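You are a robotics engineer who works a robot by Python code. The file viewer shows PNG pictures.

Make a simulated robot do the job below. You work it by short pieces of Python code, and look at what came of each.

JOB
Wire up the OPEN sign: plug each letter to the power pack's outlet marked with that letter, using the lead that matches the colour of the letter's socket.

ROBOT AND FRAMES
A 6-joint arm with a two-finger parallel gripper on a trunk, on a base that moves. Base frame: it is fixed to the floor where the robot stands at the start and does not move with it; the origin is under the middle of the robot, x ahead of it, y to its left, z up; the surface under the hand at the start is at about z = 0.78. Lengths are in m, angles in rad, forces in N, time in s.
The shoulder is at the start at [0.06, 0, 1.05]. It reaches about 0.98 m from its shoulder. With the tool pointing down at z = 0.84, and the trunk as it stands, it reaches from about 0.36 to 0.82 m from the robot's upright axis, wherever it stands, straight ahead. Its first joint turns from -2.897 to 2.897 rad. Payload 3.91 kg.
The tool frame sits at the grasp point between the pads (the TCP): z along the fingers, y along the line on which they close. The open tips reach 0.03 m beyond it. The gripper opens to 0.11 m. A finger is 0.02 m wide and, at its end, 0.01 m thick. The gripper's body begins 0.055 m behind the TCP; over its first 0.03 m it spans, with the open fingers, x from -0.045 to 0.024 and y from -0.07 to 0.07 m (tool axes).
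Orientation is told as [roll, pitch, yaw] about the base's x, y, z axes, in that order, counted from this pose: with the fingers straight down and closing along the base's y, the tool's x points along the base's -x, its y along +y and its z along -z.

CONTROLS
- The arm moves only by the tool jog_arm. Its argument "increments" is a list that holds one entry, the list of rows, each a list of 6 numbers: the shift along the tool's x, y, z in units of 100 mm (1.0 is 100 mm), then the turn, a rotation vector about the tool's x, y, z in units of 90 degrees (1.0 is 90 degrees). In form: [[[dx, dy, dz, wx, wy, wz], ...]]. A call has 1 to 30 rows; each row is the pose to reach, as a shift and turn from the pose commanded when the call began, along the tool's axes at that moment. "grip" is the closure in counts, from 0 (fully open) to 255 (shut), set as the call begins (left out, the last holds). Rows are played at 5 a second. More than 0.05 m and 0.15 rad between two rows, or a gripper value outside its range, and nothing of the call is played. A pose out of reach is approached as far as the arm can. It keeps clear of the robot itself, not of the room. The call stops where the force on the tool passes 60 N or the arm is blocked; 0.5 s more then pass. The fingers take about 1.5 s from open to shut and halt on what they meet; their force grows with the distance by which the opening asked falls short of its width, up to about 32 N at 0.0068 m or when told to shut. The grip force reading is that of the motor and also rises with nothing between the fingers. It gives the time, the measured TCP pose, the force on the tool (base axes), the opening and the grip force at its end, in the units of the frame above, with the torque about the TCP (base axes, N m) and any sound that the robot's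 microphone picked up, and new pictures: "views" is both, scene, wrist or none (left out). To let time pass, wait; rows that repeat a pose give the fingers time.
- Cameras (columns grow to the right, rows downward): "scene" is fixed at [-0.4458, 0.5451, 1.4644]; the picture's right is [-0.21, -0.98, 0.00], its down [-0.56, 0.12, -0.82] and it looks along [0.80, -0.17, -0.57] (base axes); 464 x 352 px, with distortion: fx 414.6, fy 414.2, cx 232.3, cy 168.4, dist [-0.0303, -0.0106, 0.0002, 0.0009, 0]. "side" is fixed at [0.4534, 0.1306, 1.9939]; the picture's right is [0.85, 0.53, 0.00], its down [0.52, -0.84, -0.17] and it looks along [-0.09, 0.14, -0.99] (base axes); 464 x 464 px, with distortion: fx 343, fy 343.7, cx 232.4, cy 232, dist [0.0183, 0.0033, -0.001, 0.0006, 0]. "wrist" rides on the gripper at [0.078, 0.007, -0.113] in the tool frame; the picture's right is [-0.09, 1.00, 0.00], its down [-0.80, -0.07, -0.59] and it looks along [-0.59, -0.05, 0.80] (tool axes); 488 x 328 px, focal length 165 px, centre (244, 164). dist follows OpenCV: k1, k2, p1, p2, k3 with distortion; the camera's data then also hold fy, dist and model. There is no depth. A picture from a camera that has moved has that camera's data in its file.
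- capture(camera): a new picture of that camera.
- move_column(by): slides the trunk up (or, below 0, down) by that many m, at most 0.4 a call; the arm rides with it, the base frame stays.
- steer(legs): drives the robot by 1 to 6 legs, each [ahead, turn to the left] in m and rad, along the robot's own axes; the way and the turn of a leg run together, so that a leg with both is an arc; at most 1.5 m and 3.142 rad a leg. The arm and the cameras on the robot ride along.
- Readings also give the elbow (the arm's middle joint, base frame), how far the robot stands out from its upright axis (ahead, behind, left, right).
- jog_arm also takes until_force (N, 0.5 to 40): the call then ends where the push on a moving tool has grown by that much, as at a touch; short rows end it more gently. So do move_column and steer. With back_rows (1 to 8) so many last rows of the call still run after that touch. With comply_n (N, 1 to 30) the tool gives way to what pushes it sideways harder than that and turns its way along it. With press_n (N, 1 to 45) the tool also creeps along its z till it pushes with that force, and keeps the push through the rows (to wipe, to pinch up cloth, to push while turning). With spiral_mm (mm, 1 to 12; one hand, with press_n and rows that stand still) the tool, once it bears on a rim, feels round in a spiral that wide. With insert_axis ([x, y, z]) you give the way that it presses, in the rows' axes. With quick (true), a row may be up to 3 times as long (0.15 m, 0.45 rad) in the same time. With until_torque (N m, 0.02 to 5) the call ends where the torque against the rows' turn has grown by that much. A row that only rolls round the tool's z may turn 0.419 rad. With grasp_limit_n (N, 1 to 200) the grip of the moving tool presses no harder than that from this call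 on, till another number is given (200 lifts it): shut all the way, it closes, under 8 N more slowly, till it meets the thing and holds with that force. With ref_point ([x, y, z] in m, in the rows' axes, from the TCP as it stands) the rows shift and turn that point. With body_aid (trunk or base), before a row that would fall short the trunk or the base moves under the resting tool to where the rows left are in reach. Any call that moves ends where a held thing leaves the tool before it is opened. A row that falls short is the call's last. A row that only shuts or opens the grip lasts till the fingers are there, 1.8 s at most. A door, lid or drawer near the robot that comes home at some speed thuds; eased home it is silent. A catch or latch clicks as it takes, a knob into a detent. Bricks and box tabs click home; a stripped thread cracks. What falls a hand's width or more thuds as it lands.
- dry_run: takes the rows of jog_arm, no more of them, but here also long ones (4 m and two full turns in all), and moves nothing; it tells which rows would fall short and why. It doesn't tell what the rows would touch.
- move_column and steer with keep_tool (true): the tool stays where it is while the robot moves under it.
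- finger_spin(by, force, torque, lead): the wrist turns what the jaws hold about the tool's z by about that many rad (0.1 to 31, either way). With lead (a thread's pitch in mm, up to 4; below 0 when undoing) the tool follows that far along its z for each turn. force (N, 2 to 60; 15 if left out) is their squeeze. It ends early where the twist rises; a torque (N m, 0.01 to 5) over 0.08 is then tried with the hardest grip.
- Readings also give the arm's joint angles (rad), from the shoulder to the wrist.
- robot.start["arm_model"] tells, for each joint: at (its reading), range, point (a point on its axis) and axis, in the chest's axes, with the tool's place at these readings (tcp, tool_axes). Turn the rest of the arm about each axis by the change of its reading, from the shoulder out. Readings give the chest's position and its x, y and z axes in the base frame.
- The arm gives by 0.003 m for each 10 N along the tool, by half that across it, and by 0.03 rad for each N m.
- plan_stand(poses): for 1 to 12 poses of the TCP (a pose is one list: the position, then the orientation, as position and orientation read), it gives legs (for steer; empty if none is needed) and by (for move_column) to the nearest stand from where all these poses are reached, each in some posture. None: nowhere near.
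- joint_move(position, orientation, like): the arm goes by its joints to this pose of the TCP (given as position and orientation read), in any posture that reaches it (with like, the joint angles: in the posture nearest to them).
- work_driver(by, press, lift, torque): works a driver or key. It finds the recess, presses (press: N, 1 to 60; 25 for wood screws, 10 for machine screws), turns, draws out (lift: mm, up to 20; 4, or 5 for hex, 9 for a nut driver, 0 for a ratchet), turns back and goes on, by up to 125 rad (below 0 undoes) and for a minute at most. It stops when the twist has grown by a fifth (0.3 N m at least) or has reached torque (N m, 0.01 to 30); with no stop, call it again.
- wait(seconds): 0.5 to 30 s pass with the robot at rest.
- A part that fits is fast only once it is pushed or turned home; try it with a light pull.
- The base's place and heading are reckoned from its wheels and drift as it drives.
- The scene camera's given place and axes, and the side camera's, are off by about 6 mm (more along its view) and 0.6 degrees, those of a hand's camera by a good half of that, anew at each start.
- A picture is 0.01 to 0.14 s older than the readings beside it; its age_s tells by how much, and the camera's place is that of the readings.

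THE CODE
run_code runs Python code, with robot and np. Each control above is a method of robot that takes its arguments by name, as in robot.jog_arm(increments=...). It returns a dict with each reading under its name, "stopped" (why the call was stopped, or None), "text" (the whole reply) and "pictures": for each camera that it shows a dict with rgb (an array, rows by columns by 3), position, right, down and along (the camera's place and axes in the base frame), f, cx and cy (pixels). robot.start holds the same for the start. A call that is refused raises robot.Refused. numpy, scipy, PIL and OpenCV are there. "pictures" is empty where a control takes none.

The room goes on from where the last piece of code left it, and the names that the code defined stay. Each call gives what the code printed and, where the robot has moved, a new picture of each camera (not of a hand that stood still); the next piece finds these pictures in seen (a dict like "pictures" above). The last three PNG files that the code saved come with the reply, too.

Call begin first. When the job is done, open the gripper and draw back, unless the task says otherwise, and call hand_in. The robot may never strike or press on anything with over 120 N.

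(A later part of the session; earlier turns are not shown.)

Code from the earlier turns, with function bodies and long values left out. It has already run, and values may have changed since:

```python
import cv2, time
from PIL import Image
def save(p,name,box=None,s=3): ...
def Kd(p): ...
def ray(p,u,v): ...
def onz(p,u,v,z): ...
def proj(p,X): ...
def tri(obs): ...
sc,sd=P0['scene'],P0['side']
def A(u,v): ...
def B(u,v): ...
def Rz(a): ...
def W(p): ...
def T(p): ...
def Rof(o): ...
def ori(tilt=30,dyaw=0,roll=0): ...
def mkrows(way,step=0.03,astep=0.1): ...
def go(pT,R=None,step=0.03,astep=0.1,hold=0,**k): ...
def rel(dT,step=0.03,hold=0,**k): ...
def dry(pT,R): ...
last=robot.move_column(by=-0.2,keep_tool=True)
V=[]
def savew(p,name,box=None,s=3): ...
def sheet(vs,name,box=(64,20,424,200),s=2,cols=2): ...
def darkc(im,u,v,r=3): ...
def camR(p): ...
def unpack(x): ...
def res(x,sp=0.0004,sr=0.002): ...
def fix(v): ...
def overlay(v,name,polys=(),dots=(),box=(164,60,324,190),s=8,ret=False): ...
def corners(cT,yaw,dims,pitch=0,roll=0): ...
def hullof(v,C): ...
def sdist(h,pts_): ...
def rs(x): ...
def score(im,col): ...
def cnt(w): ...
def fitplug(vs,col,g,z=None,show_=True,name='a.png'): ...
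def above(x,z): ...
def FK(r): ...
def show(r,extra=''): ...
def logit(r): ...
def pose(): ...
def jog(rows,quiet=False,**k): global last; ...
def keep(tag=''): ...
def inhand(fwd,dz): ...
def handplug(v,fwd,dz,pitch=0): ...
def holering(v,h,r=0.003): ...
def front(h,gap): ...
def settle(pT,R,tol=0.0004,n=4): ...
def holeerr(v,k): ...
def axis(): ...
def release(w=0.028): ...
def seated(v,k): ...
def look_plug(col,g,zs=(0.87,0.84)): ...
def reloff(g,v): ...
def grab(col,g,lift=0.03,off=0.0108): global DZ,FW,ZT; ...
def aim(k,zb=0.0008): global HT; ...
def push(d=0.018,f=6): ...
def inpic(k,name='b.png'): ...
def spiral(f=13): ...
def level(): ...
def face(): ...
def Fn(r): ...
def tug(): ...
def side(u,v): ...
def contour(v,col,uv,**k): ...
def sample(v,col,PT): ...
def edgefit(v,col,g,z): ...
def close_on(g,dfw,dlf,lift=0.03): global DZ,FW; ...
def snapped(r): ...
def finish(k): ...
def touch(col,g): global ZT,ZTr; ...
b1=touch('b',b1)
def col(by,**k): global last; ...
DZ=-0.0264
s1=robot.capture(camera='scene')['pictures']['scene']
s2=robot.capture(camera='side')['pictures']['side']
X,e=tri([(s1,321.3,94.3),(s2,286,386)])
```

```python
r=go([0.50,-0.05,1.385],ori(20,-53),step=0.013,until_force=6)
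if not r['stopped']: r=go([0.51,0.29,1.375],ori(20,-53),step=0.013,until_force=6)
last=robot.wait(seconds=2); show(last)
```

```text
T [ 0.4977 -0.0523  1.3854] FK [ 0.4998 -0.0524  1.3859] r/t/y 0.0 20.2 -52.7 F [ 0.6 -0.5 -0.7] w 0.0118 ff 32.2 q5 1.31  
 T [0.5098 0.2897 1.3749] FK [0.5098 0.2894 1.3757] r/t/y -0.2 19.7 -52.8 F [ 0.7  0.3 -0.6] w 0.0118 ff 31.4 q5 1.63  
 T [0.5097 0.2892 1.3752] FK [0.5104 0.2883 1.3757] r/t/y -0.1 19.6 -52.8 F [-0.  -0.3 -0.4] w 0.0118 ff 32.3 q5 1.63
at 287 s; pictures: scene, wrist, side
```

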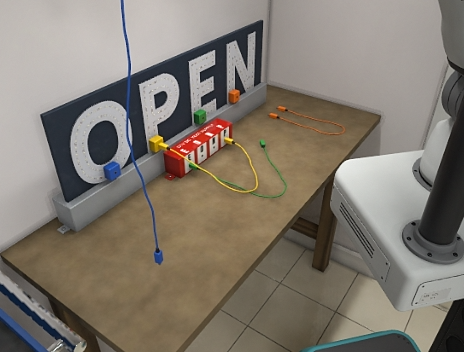

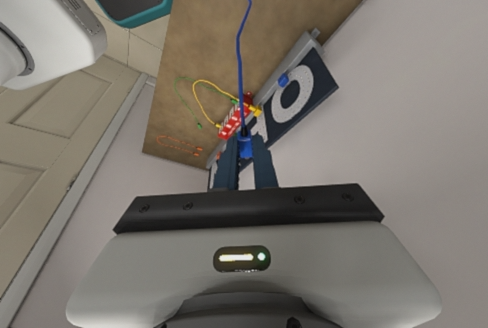

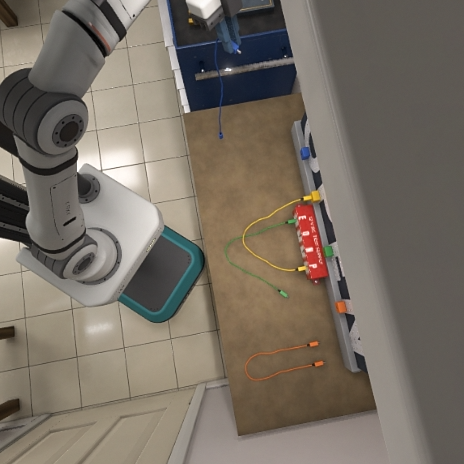

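```python
go([0.545,0.29,1.325],ori(20,-53),step=0.005,hold=2)
a1=robot.capture(camera='scene')['pictures']['scene']
go([0.54,0.245,1.28],ori(20,-53),step=0.005,hold=2)
a2=robot.capture(camera='scene')['pictures']['scene']
go([0.54,0.20,1.20],ori(20,-53),step=0.007,hold=2)
a3=robot.capture(camera='scene')['pictures']['scene']
Image.fromarray(np.hstack([cv2.resize(a['rgb'][140:310,80:220],None,fx=4,fy=4,interpolation=cv2.INTER_CUBIC) for a in (a1,a2,a3)])).save('a.png')
```

```text
T [0.5462 0.292  1.3277] FK [0.5466 0.292  1.3282] r/t/y 0.0 20.0 -53.4 F [ 0.2 -0.  -0.3] w 0.0118 ff 32.1 q5 1.55  
 T [0.5401 0.2461 1.2772] FK [0.5405 0.2452 1.2785] r/t/y 0.5 20.2 -52.9 F [ 0.2 -0.   0.1] w 0.0118 ff 32.1 q5 1.34  
 T [0.5395 0.2005 1.203 ] FK [0.54   0.1998 1.2012] r/t/y -0.2 20.2 -52.7 F [ 0.1  0.  -0.7] w 0.0118 ff 31.6 q5 1.12
at 297 s; pictures: scene, wrist, side, a.png
```

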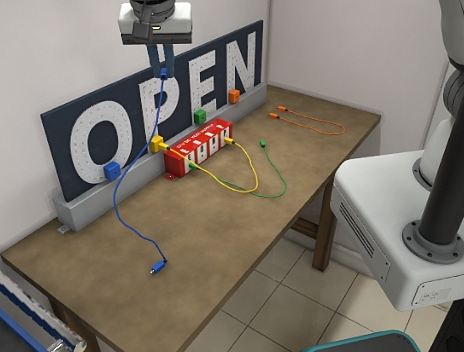

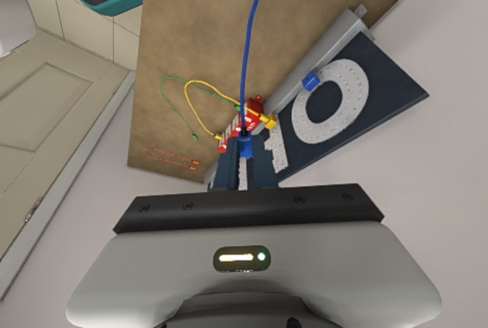

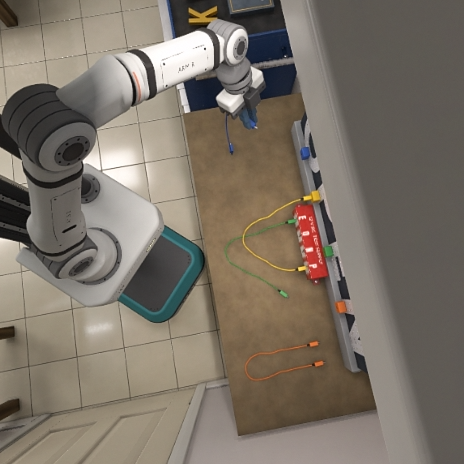

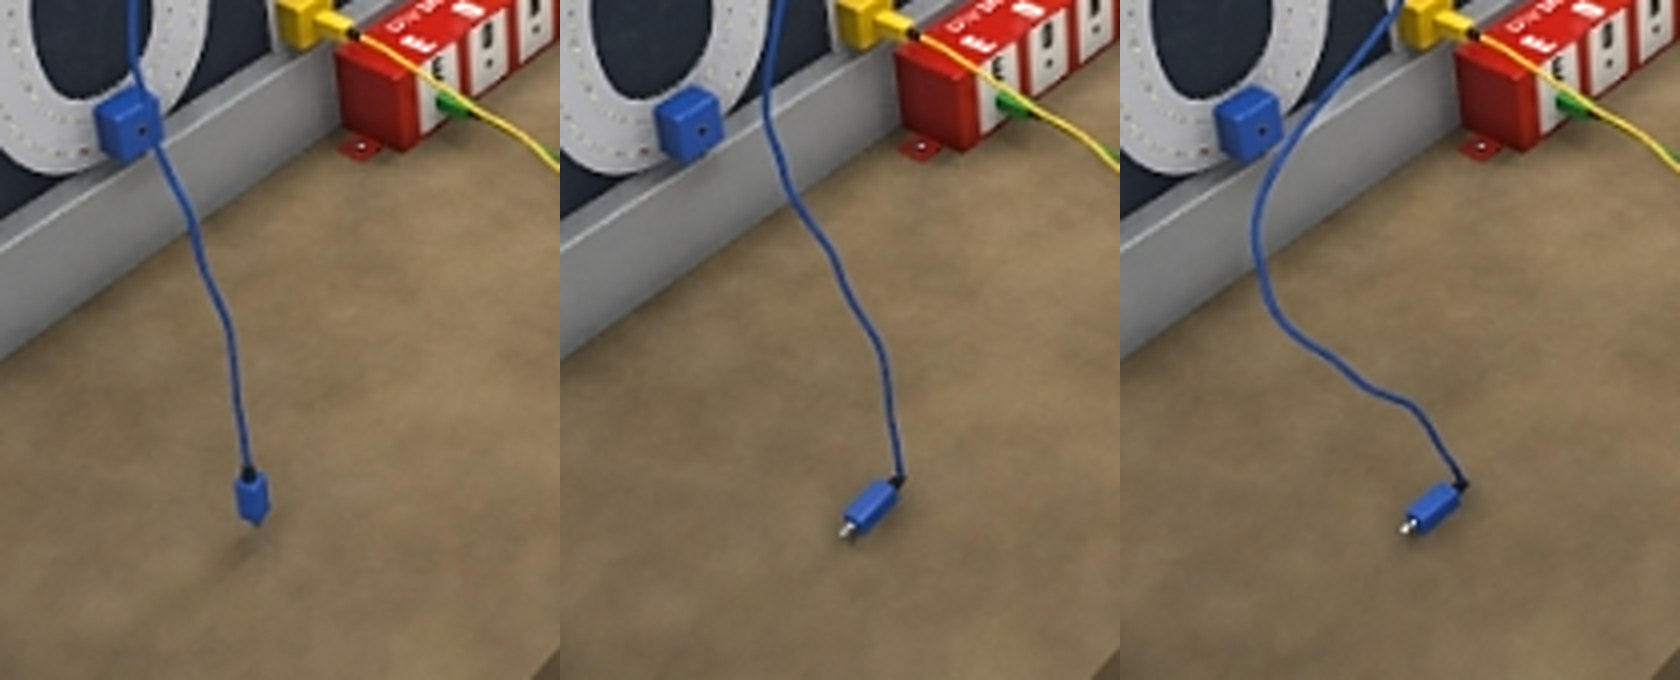

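```python
go([0.53,0.02,1.17],ori(20,-53),step=0.01,hold=1)
col(-0.08)
go([0.53,-0.07,1.07],ori(20,-50),step=0.01,hold=1)
col(-0.10)
a1=robot.capture(camera='scene')['pictures']['scene']; save(a1,'a.png',(80,80,320,300),5)
```

```text
T [0.5266 0.02   1.1711] FK [0.5274 0.0196 1.1697] r/t/y -0.1 19.7 -53.2 F [ 0.1  1.  -0.1] w 0.0118 ff 32.7 q5 0.86  
 T [0.5286 0.0194 1.0909] FK [0.5264 0.0187 1.0902] r/t/y -0.1 19.7 -53.2 F [ 0.9 -0.8  0.1] w 0.0118 ff 31.8 q5 0.86  
 T [ 0.5312 -0.0678  1.0693] FK [ 0.5305 -0.0691  1.0702] r/t/y 0.1 19.8 -50.1 F [0.3 0.4 0.1] w 0.0118 ff 31.9 q5 0.71  
 T [ 0.5318 -0.0674  0.9712] FK [ 0.5325 -0.0677  0.9715] r/t/y 0.1 19.9 -50.1 F [ 0.   0.  -0.3] w 0.0118 ff 32.1 q5 0.70
at 308 s; pictures: scene, wrist, side, a.png
```

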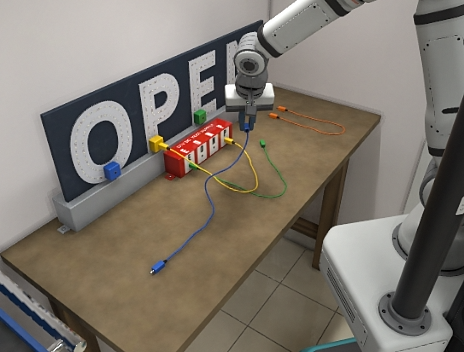

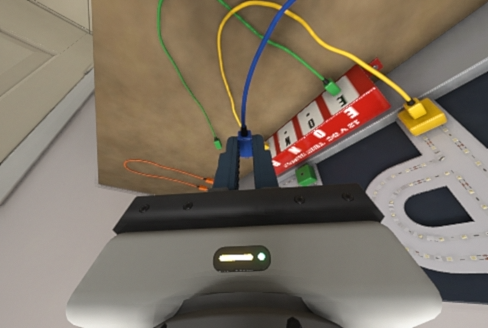

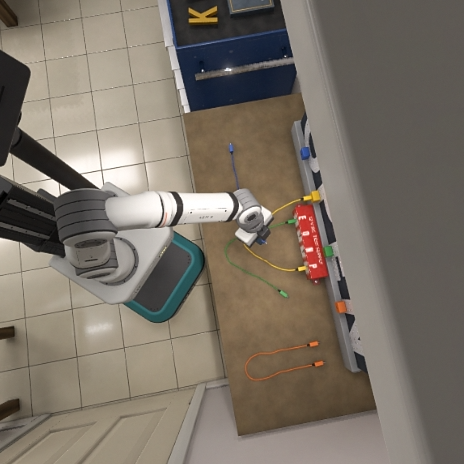

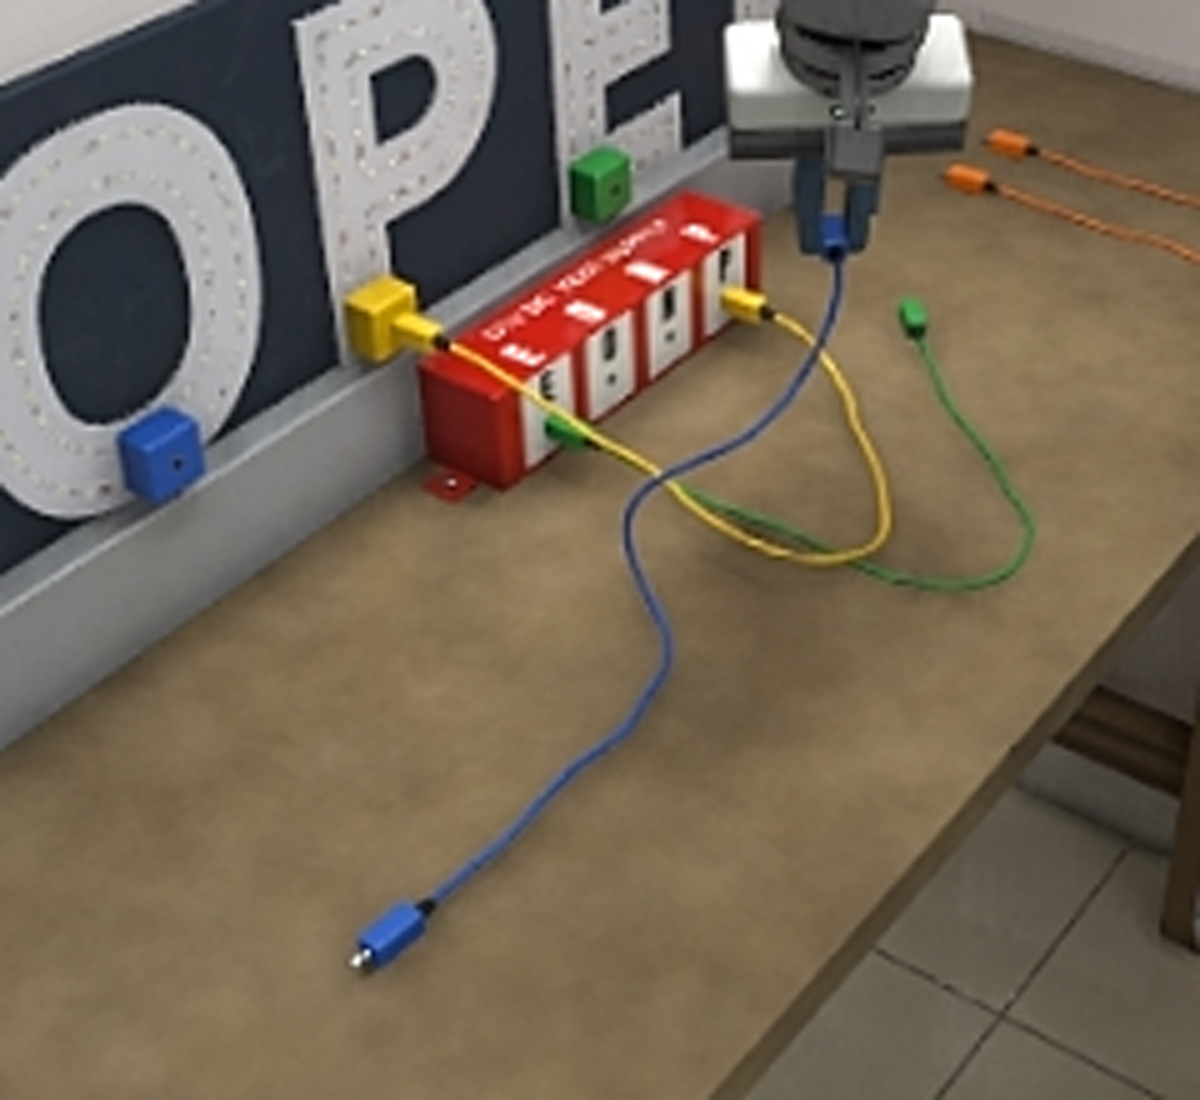

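```python
col(-0.14,keep_tool=True); print(last['chest position'])
go([0.56,-0.10,0.90],ori(20,-15),step=0.01,astep=0.07,hold=1)
go([0.615,-0.07,0.855],ori(20,0),step=0.008,astep=0.07,hold=2)
a1=robot.capture(camera='scene')['pictures']['scene']; save(a1,'a.png',(80,80,320,300),5)
```

```text
T [ 0.5308 -0.0684  0.9709] FK [ 0.5312 -0.0689  0.9711] r/t/y 0.1 19.9 -50.1 F [ 0.3 -0.3 -0.4] w 0.0118 ff 31.9 q5 1.06  
[0.0007, -0.0006, 0.8512]
 T [ 0.5588 -0.0992  0.8992] FK [ 0.5591 -0.1013  0.8997] r/t/y -0.3 19.9 -14.9 F [-0.4  0.3 -0.6] w 0.0118 ff 31.9 q5 0.72  
 T [ 0.616  -0.067   0.8549] FK [ 0.6171 -0.0682  0.8554] r/t/y 0.1 20.2 0.2 F [ 0.3  0.1 -0.1] w 0.0118 ff 32.0 q5 0.65
at 315 s; pictures: scene, wrist, side, a.png
```

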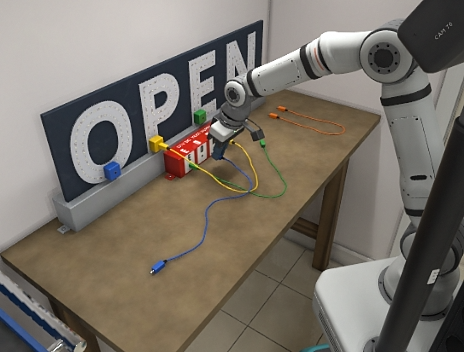

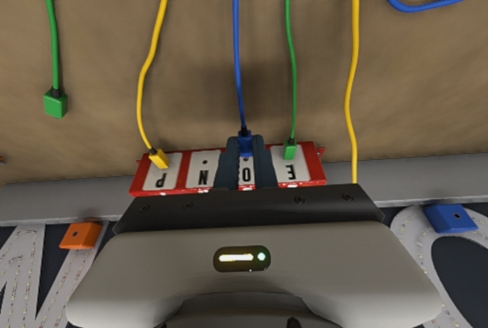

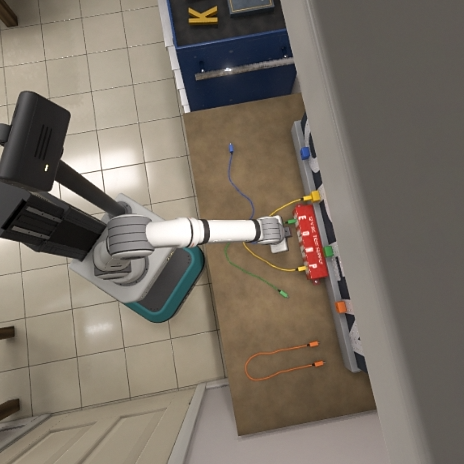

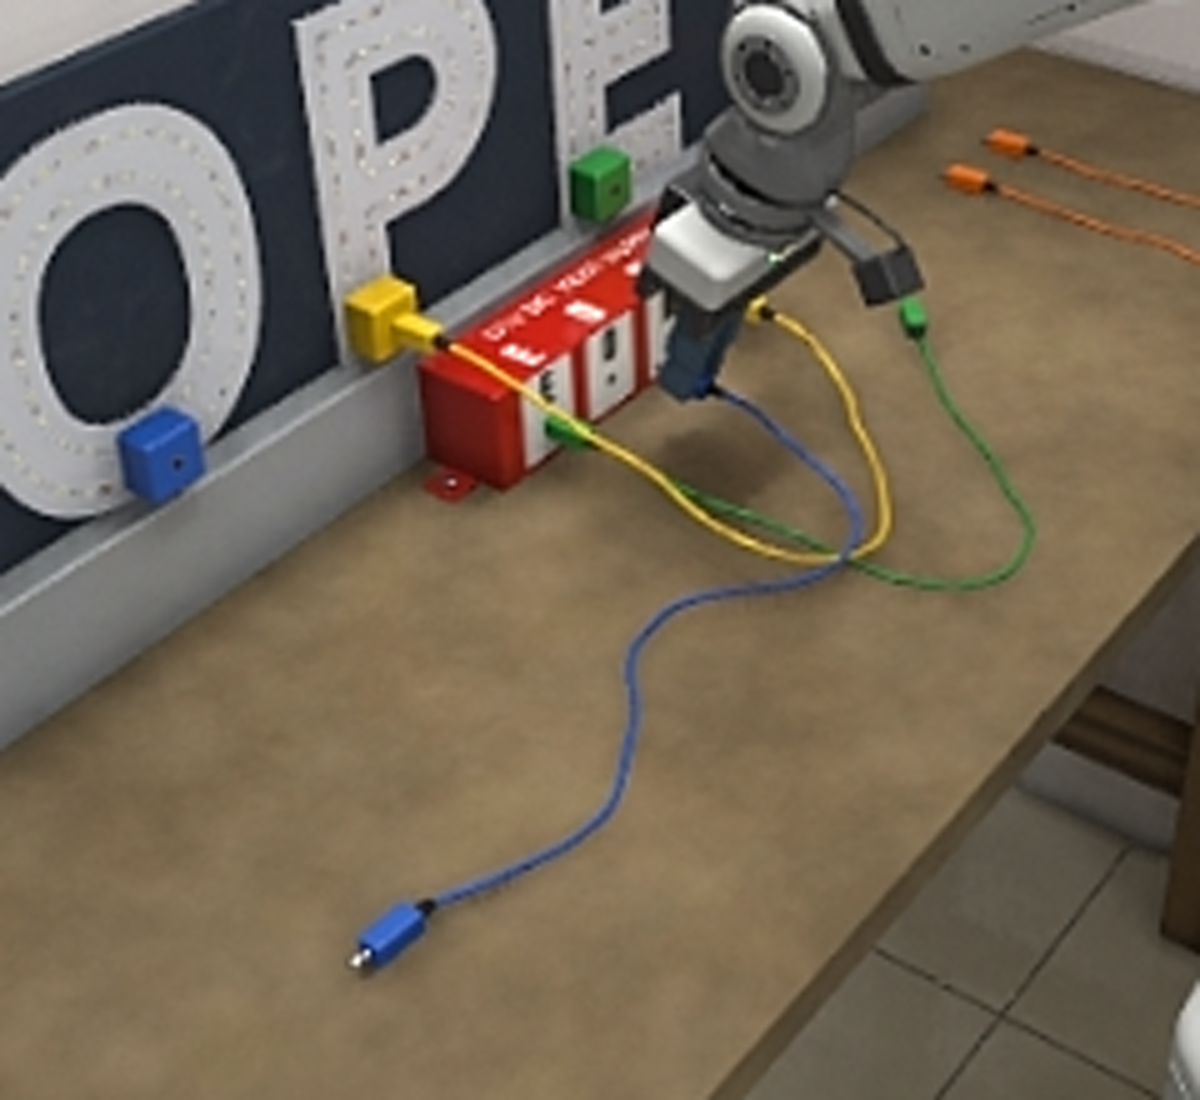

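```python
aim('O',zb=0.0005); push(); print(snapped(last)); finish('O')
```

```text
settled e=[ 0.7392 -0.3982  0.6825] n=2 T [ 0.6425 -0.0697  0.8329] FK [ 0.642  -0.0701  0.8337] r/t/y 0.1 20.2 0.1 F [ 0.1  0.  -0.4] w 0.0118 ff 31.8 q5 0.63  
hole err [ 0.     -0.9667  0.62  ]
settled e=[-0.2428  0.3744  0.2026] n=3 T [ 0.6468 -0.0682  0.8343] FK [ 0.6471 -0.0703  0.8338] r/t/y 0.1 20.2 0.1 F [ 0.1 -0.2 -0.2] w 0.0118 ff 32.0 q5 0.64  
 T [ 0.6537 -0.0691  0.8338] FK [ 0.653  -0.0708  0.8327] r/t/y -0.3 19.7 -0.6 F [-1.8 -3.  -0.4] w 0.0118 ff 32.7 q5 0.65 stopped in row 11: the force on the tool changed by as much as was asked; the commanded pose now lies on the row's line, as far along as the tool got 
gap [-2.72    0.0977  0.8274] torque [-0.0817  0.0885 -0.11  ]
False
 T [ 0.662  -0.0725  0.8318] FK [ 0.6616 -0.0728  0.8321] r/t/y 3.3 19.6 -0.6 F [-7.  -3.3 -0.8] w 0.0118 ff 31.8 q5 0.68 stopped in row 10: it sank and bears again, or is held from two sides; the commanded pose is now the measured one ['heard: snap']
plug face [ 0.6846 -0.0708  0.8056] ['the tool went since the first touch: [0.0065, 0.0029, -0.0001]']
 T [ 0.661  -0.0707  0.8322] FK [ 0.6608 -0.0715  0.8319] r/t/y 0.2 20.2 0.2 F [-1.2  0.2  2.4] w 0.0118 ff 31.7 q5 0.65  
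 T [ 0.6612 -0.0704  0.8323] FK [ 0.6612 -0.0714  0.8324] r/t/y -0.1 19.9 0.1 F [-3.7 -1.6  3.7] w 0.0118 ff 32.0 q5 0.66 stopped in row 10: the force on the tool changed by as much as was asked; the commanded pose now lies on the row's line, as far along as the tool got 
gap [-10.9511   0.7051   1.1029] torque [-0.0135 -0.0147 -0.05  ]
plug face (reading) [ 0.6842 -0.0705  0.8059]
snap heard: True
at 332 s; pictures: scene, wrist, side, a.png, b.png
```

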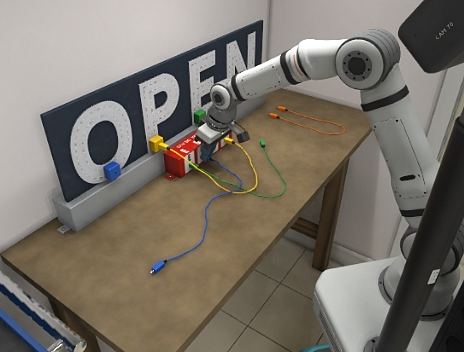

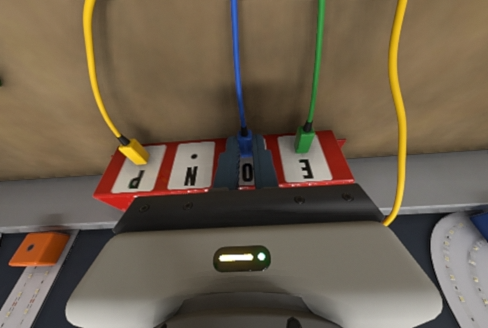

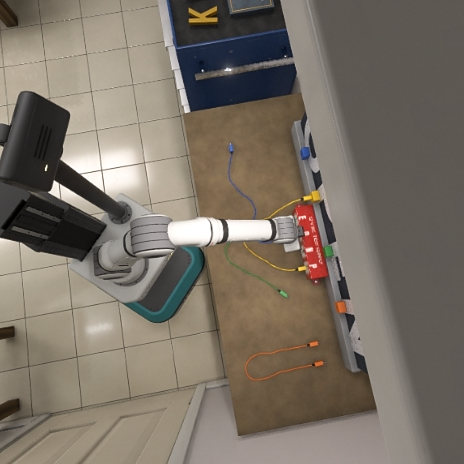

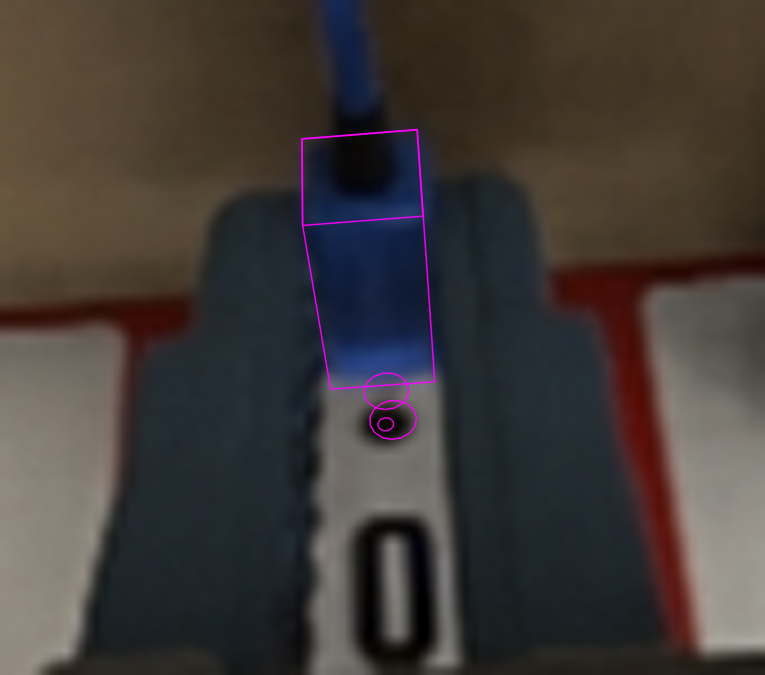

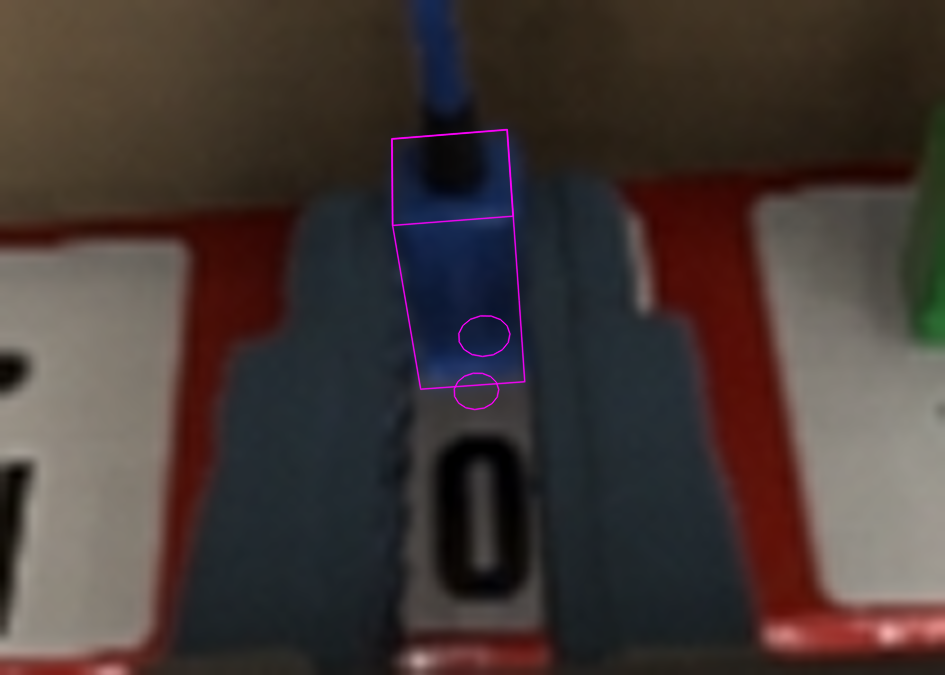

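```python
tug(); release()
print(side(232,148))
go([0.55,0.15,0.97],ori(20,50),grip=cnt(0.034))
go([0.53,0.26,0.91],ori(20,85),hold=2); v=keep()
b2=fitplug([v],'b',[*side(232,148),np.radians(88)],name='b.png')
b2=look_plug('b',b2)
```

```text
tug T [ 0.6611 -0.0705  0.8322] FK [ 0.6613 -0.0712  0.8324] r/t/y -0.1 20.0 0.0 F [ 3.1 -0.5  0.8] w 0.0118 ff 32.6 q5 0.66  
moved 0.1 mm, pull 3.1 N
eased T [ 0.6612 -0.0706  0.8323] FK [ 0.6615 -0.071   0.8325] r/t/y 0.0 19.9 0.1 F [-0.2  0.1  1.4] w 0.0118 ff 32.2 q5 0.66  
 T [ 0.6613 -0.0707  0.8321] FK [ 0.6616 -0.0709  0.8325] r/t/y 0.0 19.9 0.1 F [-0.2 -0.   0.2] w 0.028 ff 0.0 q5 0.66  
 T [ 0.6507 -0.0713  0.8669] FK [ 0.6502 -0.0715  0.8664] r/t/y 0.0 19.9 0.1 F [ 0.3  0.7 -0.2] w 0.028 ff 0.1 q5 0.73  
 T [ 0.6289 -0.0692  0.9066] FK [ 0.6301 -0.0702  0.9063] r/t/y 0.0 19.9 0.1 F [ 0.6  0.  -0.6] w 0.028 ff 0.1 q5 0.80  
[0.5149 0.2987]
 T [0.5484 0.1502 0.9718] FK [0.5484 0.1494 0.9718] r/t/y -0.1 20.0 50.1 F [0.4 0.9 0. ] w 0.0339 ff 0.0 q5 0.99  
 T [0.5269 0.2613 0.9121] FK [0.5271 0.2597 0.9113] r/t/y -0.1 20.0 84.8 F [ 0.1  0.4 -0.4] w 0.0339 ff 0.1 q5 1.01  
plug [0.5112 0.3013] yaw 84.2 res 0.55 grow 0.41
 T [0.5144 0.2909 0.8695] FK [0.5134 0.2902 0.8688] r/t/y -0.1 20.1 84.8 F [ 0.2  0.3 -0.5] w 0.0339 ff 0.1 q5 0.90  
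plug [0.5113 0.3023] yaw 87.2 res 0.71 grow 0.64
 T [0.5095 0.2914 0.8387] FK [0.5104 0.2913 0.8391] r/t/y 0.0 20.2 87.1 F [ 0.1  0.2 -0.2] w 0.0339 ff 0.0 q5 0.85  
plug [0.5111 0.3022] yaw 86.0 res 0.67 grow 0.54
at 347 s; pictures: scene, wrist, side, b.png, a.png
```

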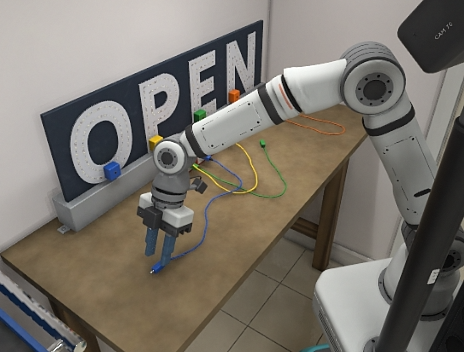

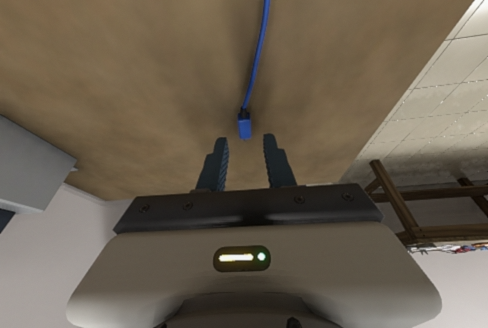

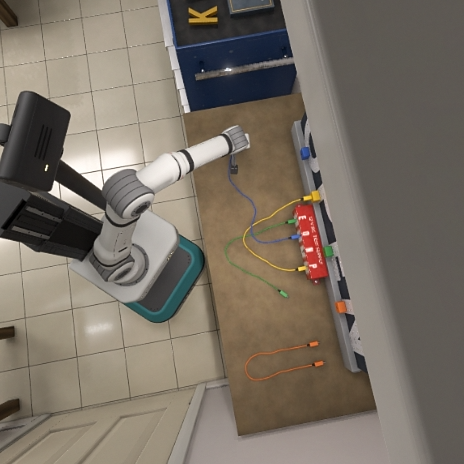

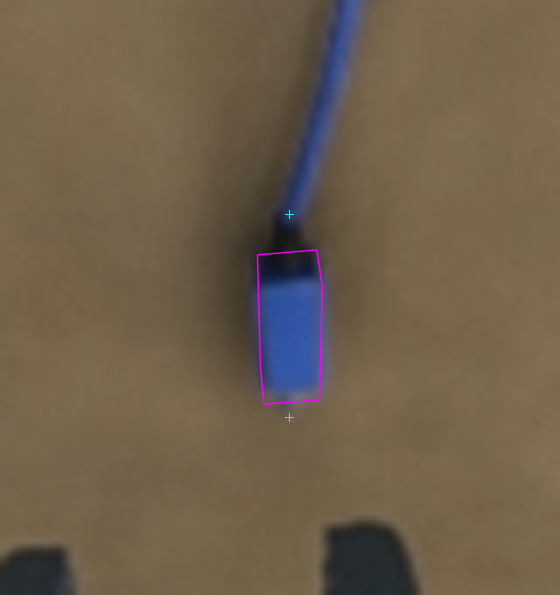

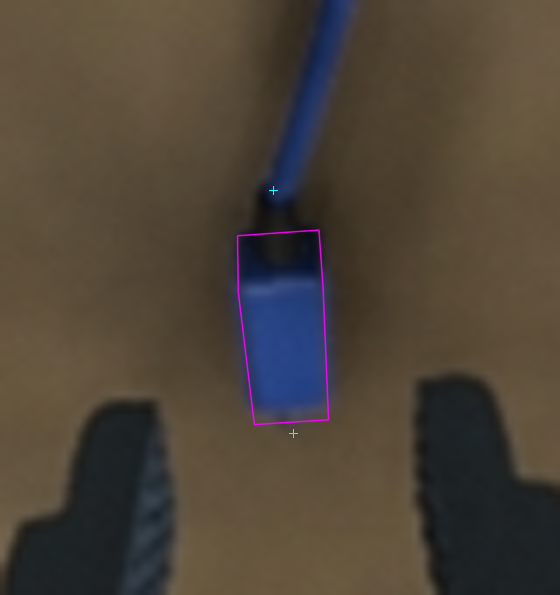

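```python
b2=touch('b',b2)
```

```text
settled e=[-0.5209 -0.426  -0.9495] n=1 T [0.5088 0.2933 0.8185] FK [0.5097 0.2917 0.8192] r/t/y 0.1 20.3 85.8 F [ 0.1 -0.1  0.1] w 0.0339 ff 0.0 q5 0.79  
 T [0.5092 0.2949 0.8118] FK [0.5084 0.2935 0.8112] r/t/y 0.1 20.3 85.8 F [-0.1 -0.   1.1] w 0.0339 ff 0.0 q5 0.78 stopped in row 15: the force on the tool changed by as much as was asked; the commanded pose now lies on the row's line, as far along as the tool got 
plug [0.5106 0.3025] yaw 87.1 res 0.68 grow 0.32
off 0.008973390936551726 -0.0014857953804823373
at 352 s; pictures: scene, wrist, side, a.png
```

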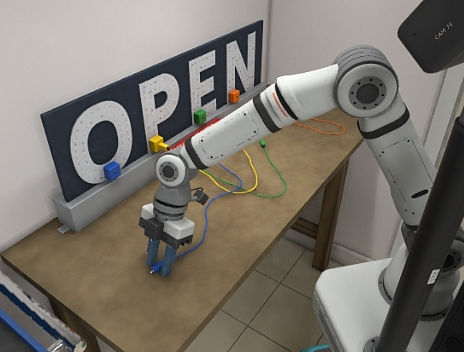

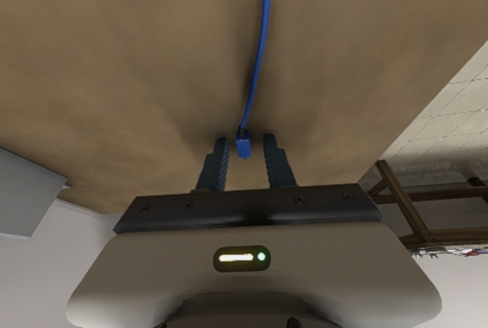

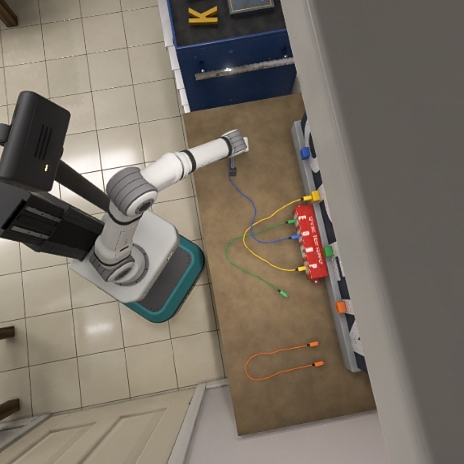

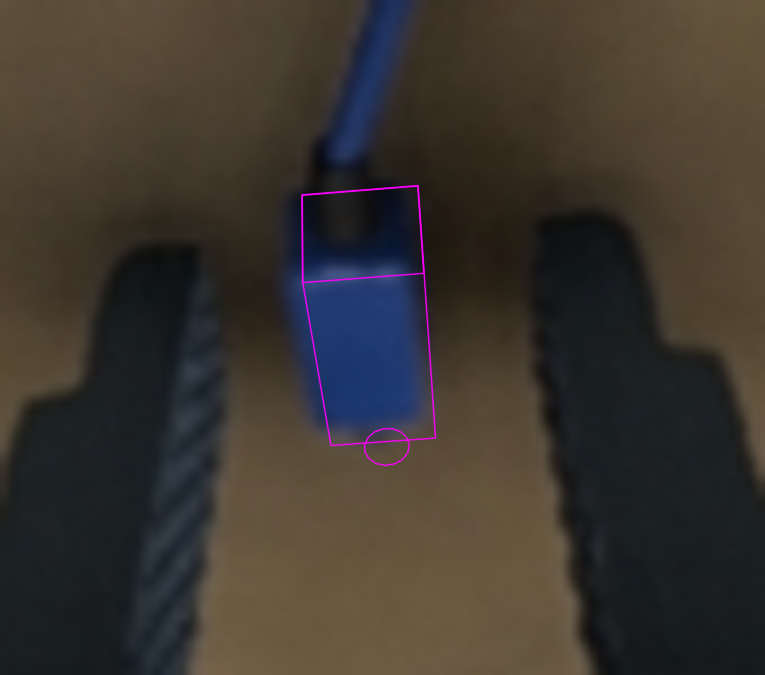

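```python
close_on(b2,-0.001,-0.0015)
dz2=-(0.0249+V[-2]['tcp'][2]-ZTr); print('DZ by readings',dz2); DZ=(DZ+dz2)/2
go([0.56,0.24,0.89],ori(20,50),step=0.01,astep=0.07)
go([0.65,0.198,0.91],ori(20,0),step=0.01,astep=0.07,hold=2)
```

```text
T [0.5104 0.2938 0.8128] FK [0.5089 0.2927 0.8116] r/t/y 0.1 20.3 85.8 F [-0.   0.2 -0.1] w 0.0339 ff 0.0 q5 0.78  
 T [0.5105 0.2939 0.8127] FK [0.5095 0.2928 0.8117] r/t/y 0.3 20.1 85.7 F [0.3 0.1 0.2] w 0.0119 ff 32.2 q5 0.78  
FW,DZ 0.009 -0.025364872737029698
 T [0.511  0.2933 0.8422] FK [0.5111 0.2913 0.8417] r/t/y 0.3 20.1 85.7 F [-0.1  0.1  0.2] w 0.0119 ff 31.8 q5 0.85  
DZ by readings -0.024829753868654048
 T [0.5591 0.2412 0.8917] FK [0.5591 0.2401 0.8913] r/t/y 0.0 19.8 50.0 F [-0.2  0.2  0.6] w 0.0119 ff 31.4 q5 0.81  
 T [0.6502 0.1994 0.9103] FK [0.6493 0.1981 0.9098] r/t/y 0.4 20.1 -0.1 F [ 0.1  0.4 -0.3] w 0.0119 ff 32.2 q5 0.93
at 362 s; pictures: scene, wrist, side, a.png
```

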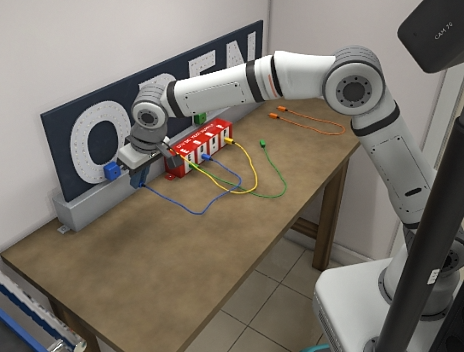

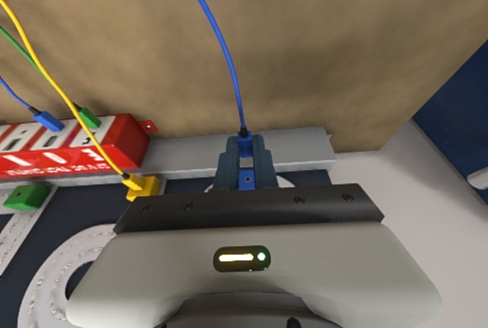

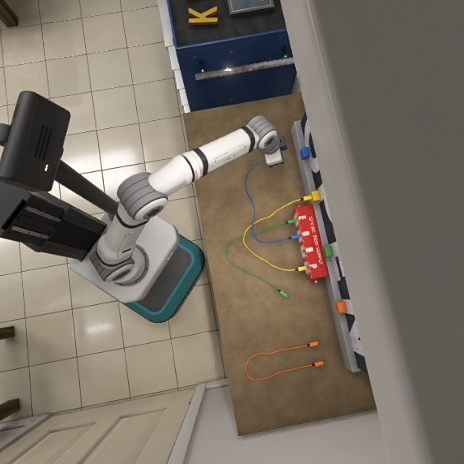

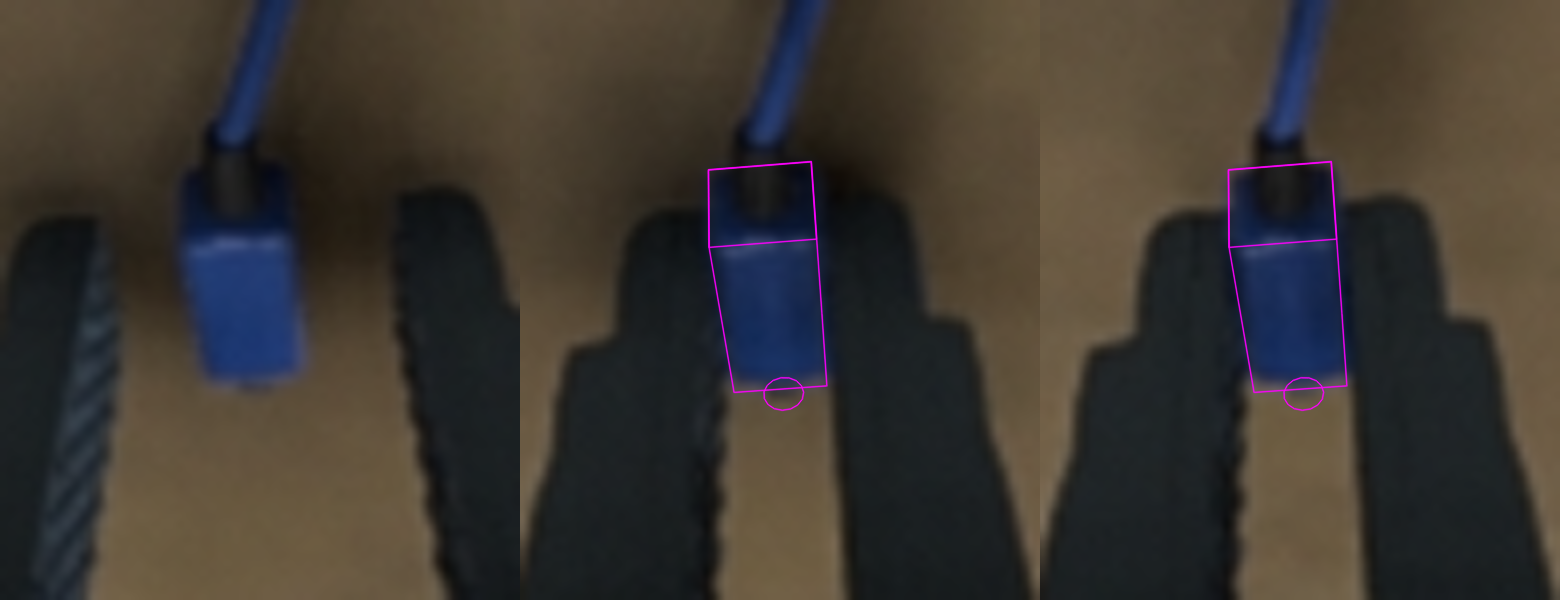

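```python
DZ=-0.0256
aim('sO',zb=0.0003); push(); print(snapped(last)); finish('sO')
```

```text
settled e=[ 0.4095 -0.2505 -0.1058] n=1 T [0.696  0.1984 0.9062] FK [0.6958 0.1971 0.9058] r/t/y -0.2 20.3 0.1 F [ 0.2 -0.   0.1] w 0.0119 ff 31.8 q5 0.99  
hole err [ 0.     -1.8441 -0.1591]
settled e=[ 0.2321 -0.0404  1.1493] n=3 T [0.7002 0.1955 0.9059] FK [0.7017 0.1955 0.9069] r/t/y -0.2 20.3 0.1 F [ 0.2 -0.2  0. ] w 0.0118 ff 31.8 q5 0.99  
 T [0.7089 0.1968 0.9053] FK [0.7095 0.1952 0.9049] r/t/y -0.5 19.6 0.1 F [-0.7 -1.   0.5] w 0.0118 ff 32.4 q5 1.02 stopped in row 15: the force on the tool changed by as much as was asked; the commanded pose now lies on the row's line, as far along as the tool got 
gap [-4.9649  0.2815  0.8203] torque [-0.0283 -0.0012  0.01  ]
False
 T [0.7168 0.197  0.9051] FK [0.7159 0.196  0.9054] r/t/y 0.0 19.1 -0.1 F [-8.  -1.1 -0.5] w 0.0118 ff 31.9 q5 1.05 stopped in row 10: it sank and bears again, or is held from two sides; the commanded pose is now the measured one ['heard: snap']
plug face [0.7386 0.1962 0.8795] ['the tool went since the first touch: [0.0047, 0.0043, 0.0003]']
 T [0.7166 0.197  0.9049] FK [0.7155 0.1963 0.9048] r/t/y -0.3 19.7 -0.1 F [-4.  -0.5  0.8] w 0.0118 ff 31.6 q5 1.04  
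 T [0.7168 0.197  0.9051] FK [0.7155 0.1958 0.9045] r/t/y -0.1 19.3 -0.1 F [-4.5 -0.3  0.6] w 0.0118 ff 32.6 q5 1.05 stopped in row 10: the force on the tool changed by as much as was asked; the commanded pose now lies on the row's line, as far along as the tool got 
gap [-11.0776  -0.3597   1.2284] torque [-0.0233  0.0485 -0.01  ]
plug face (reading) [0.7395 0.1969 0.8792]
snap heard: True
at 379 s; pictures: scene, wrist, side, a.png, b.png
```

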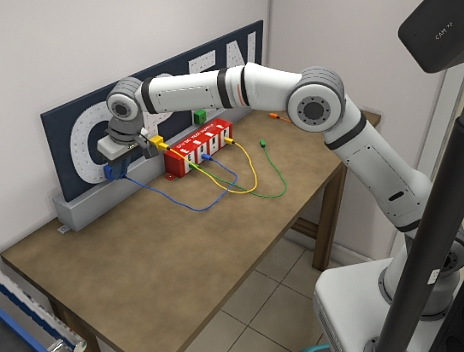

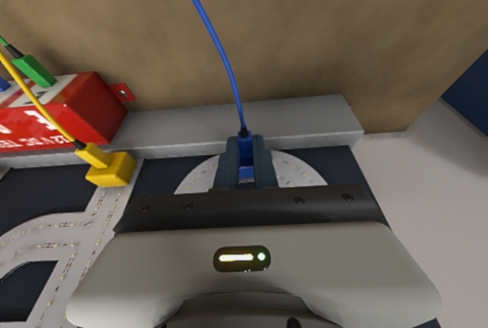

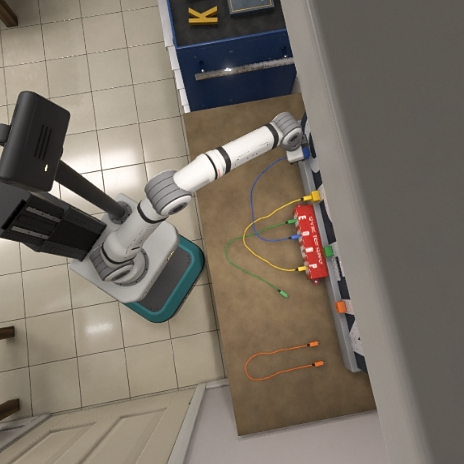

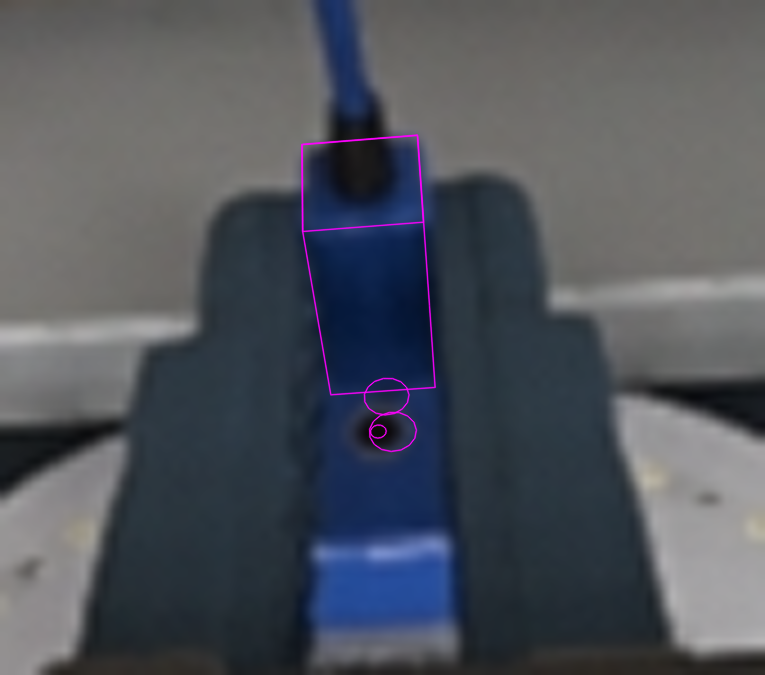

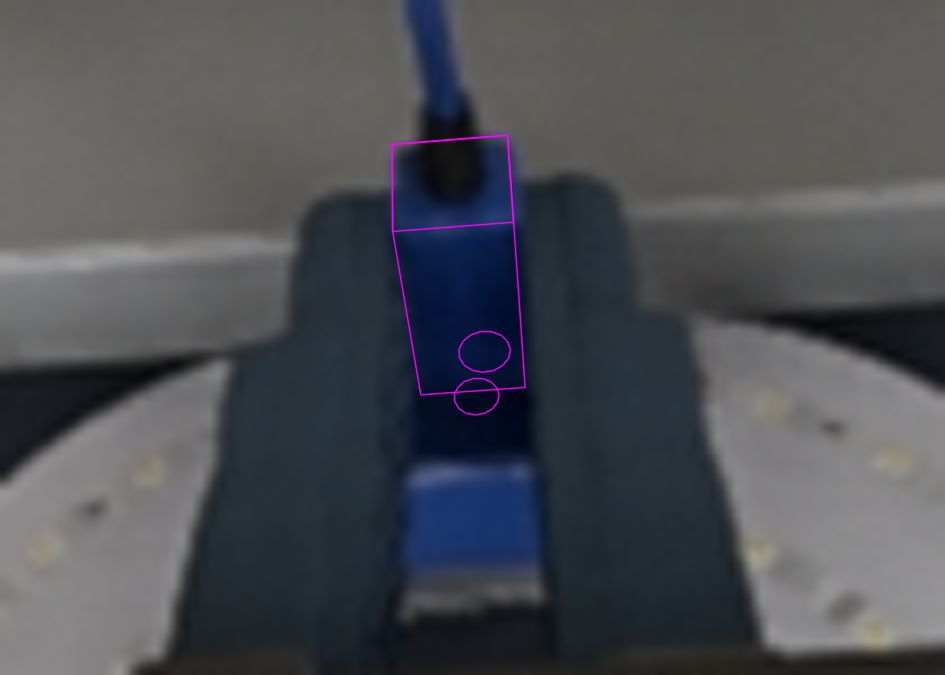

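```python
tug(); release()
go([0.58,-0.05,0.99],ori(20,-25),grip=cnt(0.034))
go([0.575,-0.235,0.92],ori(20,-47),hold=1)
g2=look_plug('g',[0.591,-0.2545,np.radians(-47)])
g2=touch('g',g2)
```

```text
tug T [0.7164 0.1971 0.9047] FK [0.7154 0.1963 0.9048] r/t/y -0.3 20.1 -0.1 F [ 3.4 -0.9  0.5] w 0.0118 ff 31.6 q5 1.03  
moved 0.4 mm, pull 3.4 N
eased T [0.7163 0.197  0.9047] FK [0.7156 0.1952 0.9052] r/t/y -0.1 20.0 -0.1 F [-0.1 -0.5  2.2] w 0.0118 ff 32.0 q5 1.03  
 T [0.716  0.1962 0.903 ] FK [0.716  0.1954 0.9042] r/t/y -0.1 20.0 -0.1 F [-0.1 -0.3  0.7] w 0.028 ff 0.0 q5 1.03  
 T [0.7035 0.1957 0.9383] FK [0.703  0.1954 0.9387] r/t/y -0.2 20.1 0.0 F [0.3 0.2 0.2] w 0.028 ff 0.0 q5 1.09  
 T [0.6845 0.1965 0.9804] FK [0.6851 0.1948 0.9795] r/t/y -0.2 20.1 0.0 F [0.5 0.4 0.2] w 0.028 ff 0.0 q5 1.16  
 T [ 0.5787 -0.0498  0.9919] FK [ 0.5792 -0.0505  0.991 ] r/t/y -0.2 19.8 -24.7 F [ 0.9 -0.6 -0.3] w 0.0338 ff 0.0 q5 1.02  
 T [ 0.5742 -0.2333  0.9178] FK [ 0.5748 -0.2334  0.9182] r/t/y 0.5 19.8 -47.2 F [-0.3 -0.2  0. ] w 0.0338 ff 0.0 q5 0.86  
 T [ 0.5826 -0.249   0.871 ] FK [ 0.5825 -0.2507  0.871 ] r/t/y -0.1 20.3 -47.0 F [-0.1 -0.2 -0. ] w 0.0338 ff 0.0 q5 0.76  
plug [ 0.5929 -0.2559] yaw -46.3 res 0.78 grow 0.39
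 T [ 0.5866 -0.2484  0.8392] FK [ 0.5872 -0.2497  0.8387] r/t/y -0.2 20.2 -46.2 F [-0.  -0.4 -0.1] w 0.0338 ff 0.0 q5 0.69  
plug [ 0.592  -0.2552] yaw -44.3 res 0.72 grow 0.16
settled e=[0.3591 0.5012 0.1764] n=2 T [ 0.5845 -0.2473  0.8206] FK [ 0.585  -0.2482  0.8202] r/t/y -0.2 20.0 -44.5 F [ 0.  -0.1 -0.2] w 0.0338 ff 0.1 q5 0.64  
 T [ 0.5839 -0.2464  0.811 ] FK [ 0.5843 -0.2478  0.8111] r/t/y -0.2 20.0 -44.5 F [0.4 0.1 0.6] w 0.0338 ff 0.0 q5 0.62 stopped in row 13: the force on the tool changed by as much as was asked; the commanded pose now lies on the row's line, as far along as the tool got 
plug [ 0.592  -0.2555] yaw -47.3 res 0.66 grow 0.13
off 0.011187062349455384 3.496959410383739e-05
at 401 s; pictures: scene, wrist, side, a.png
```

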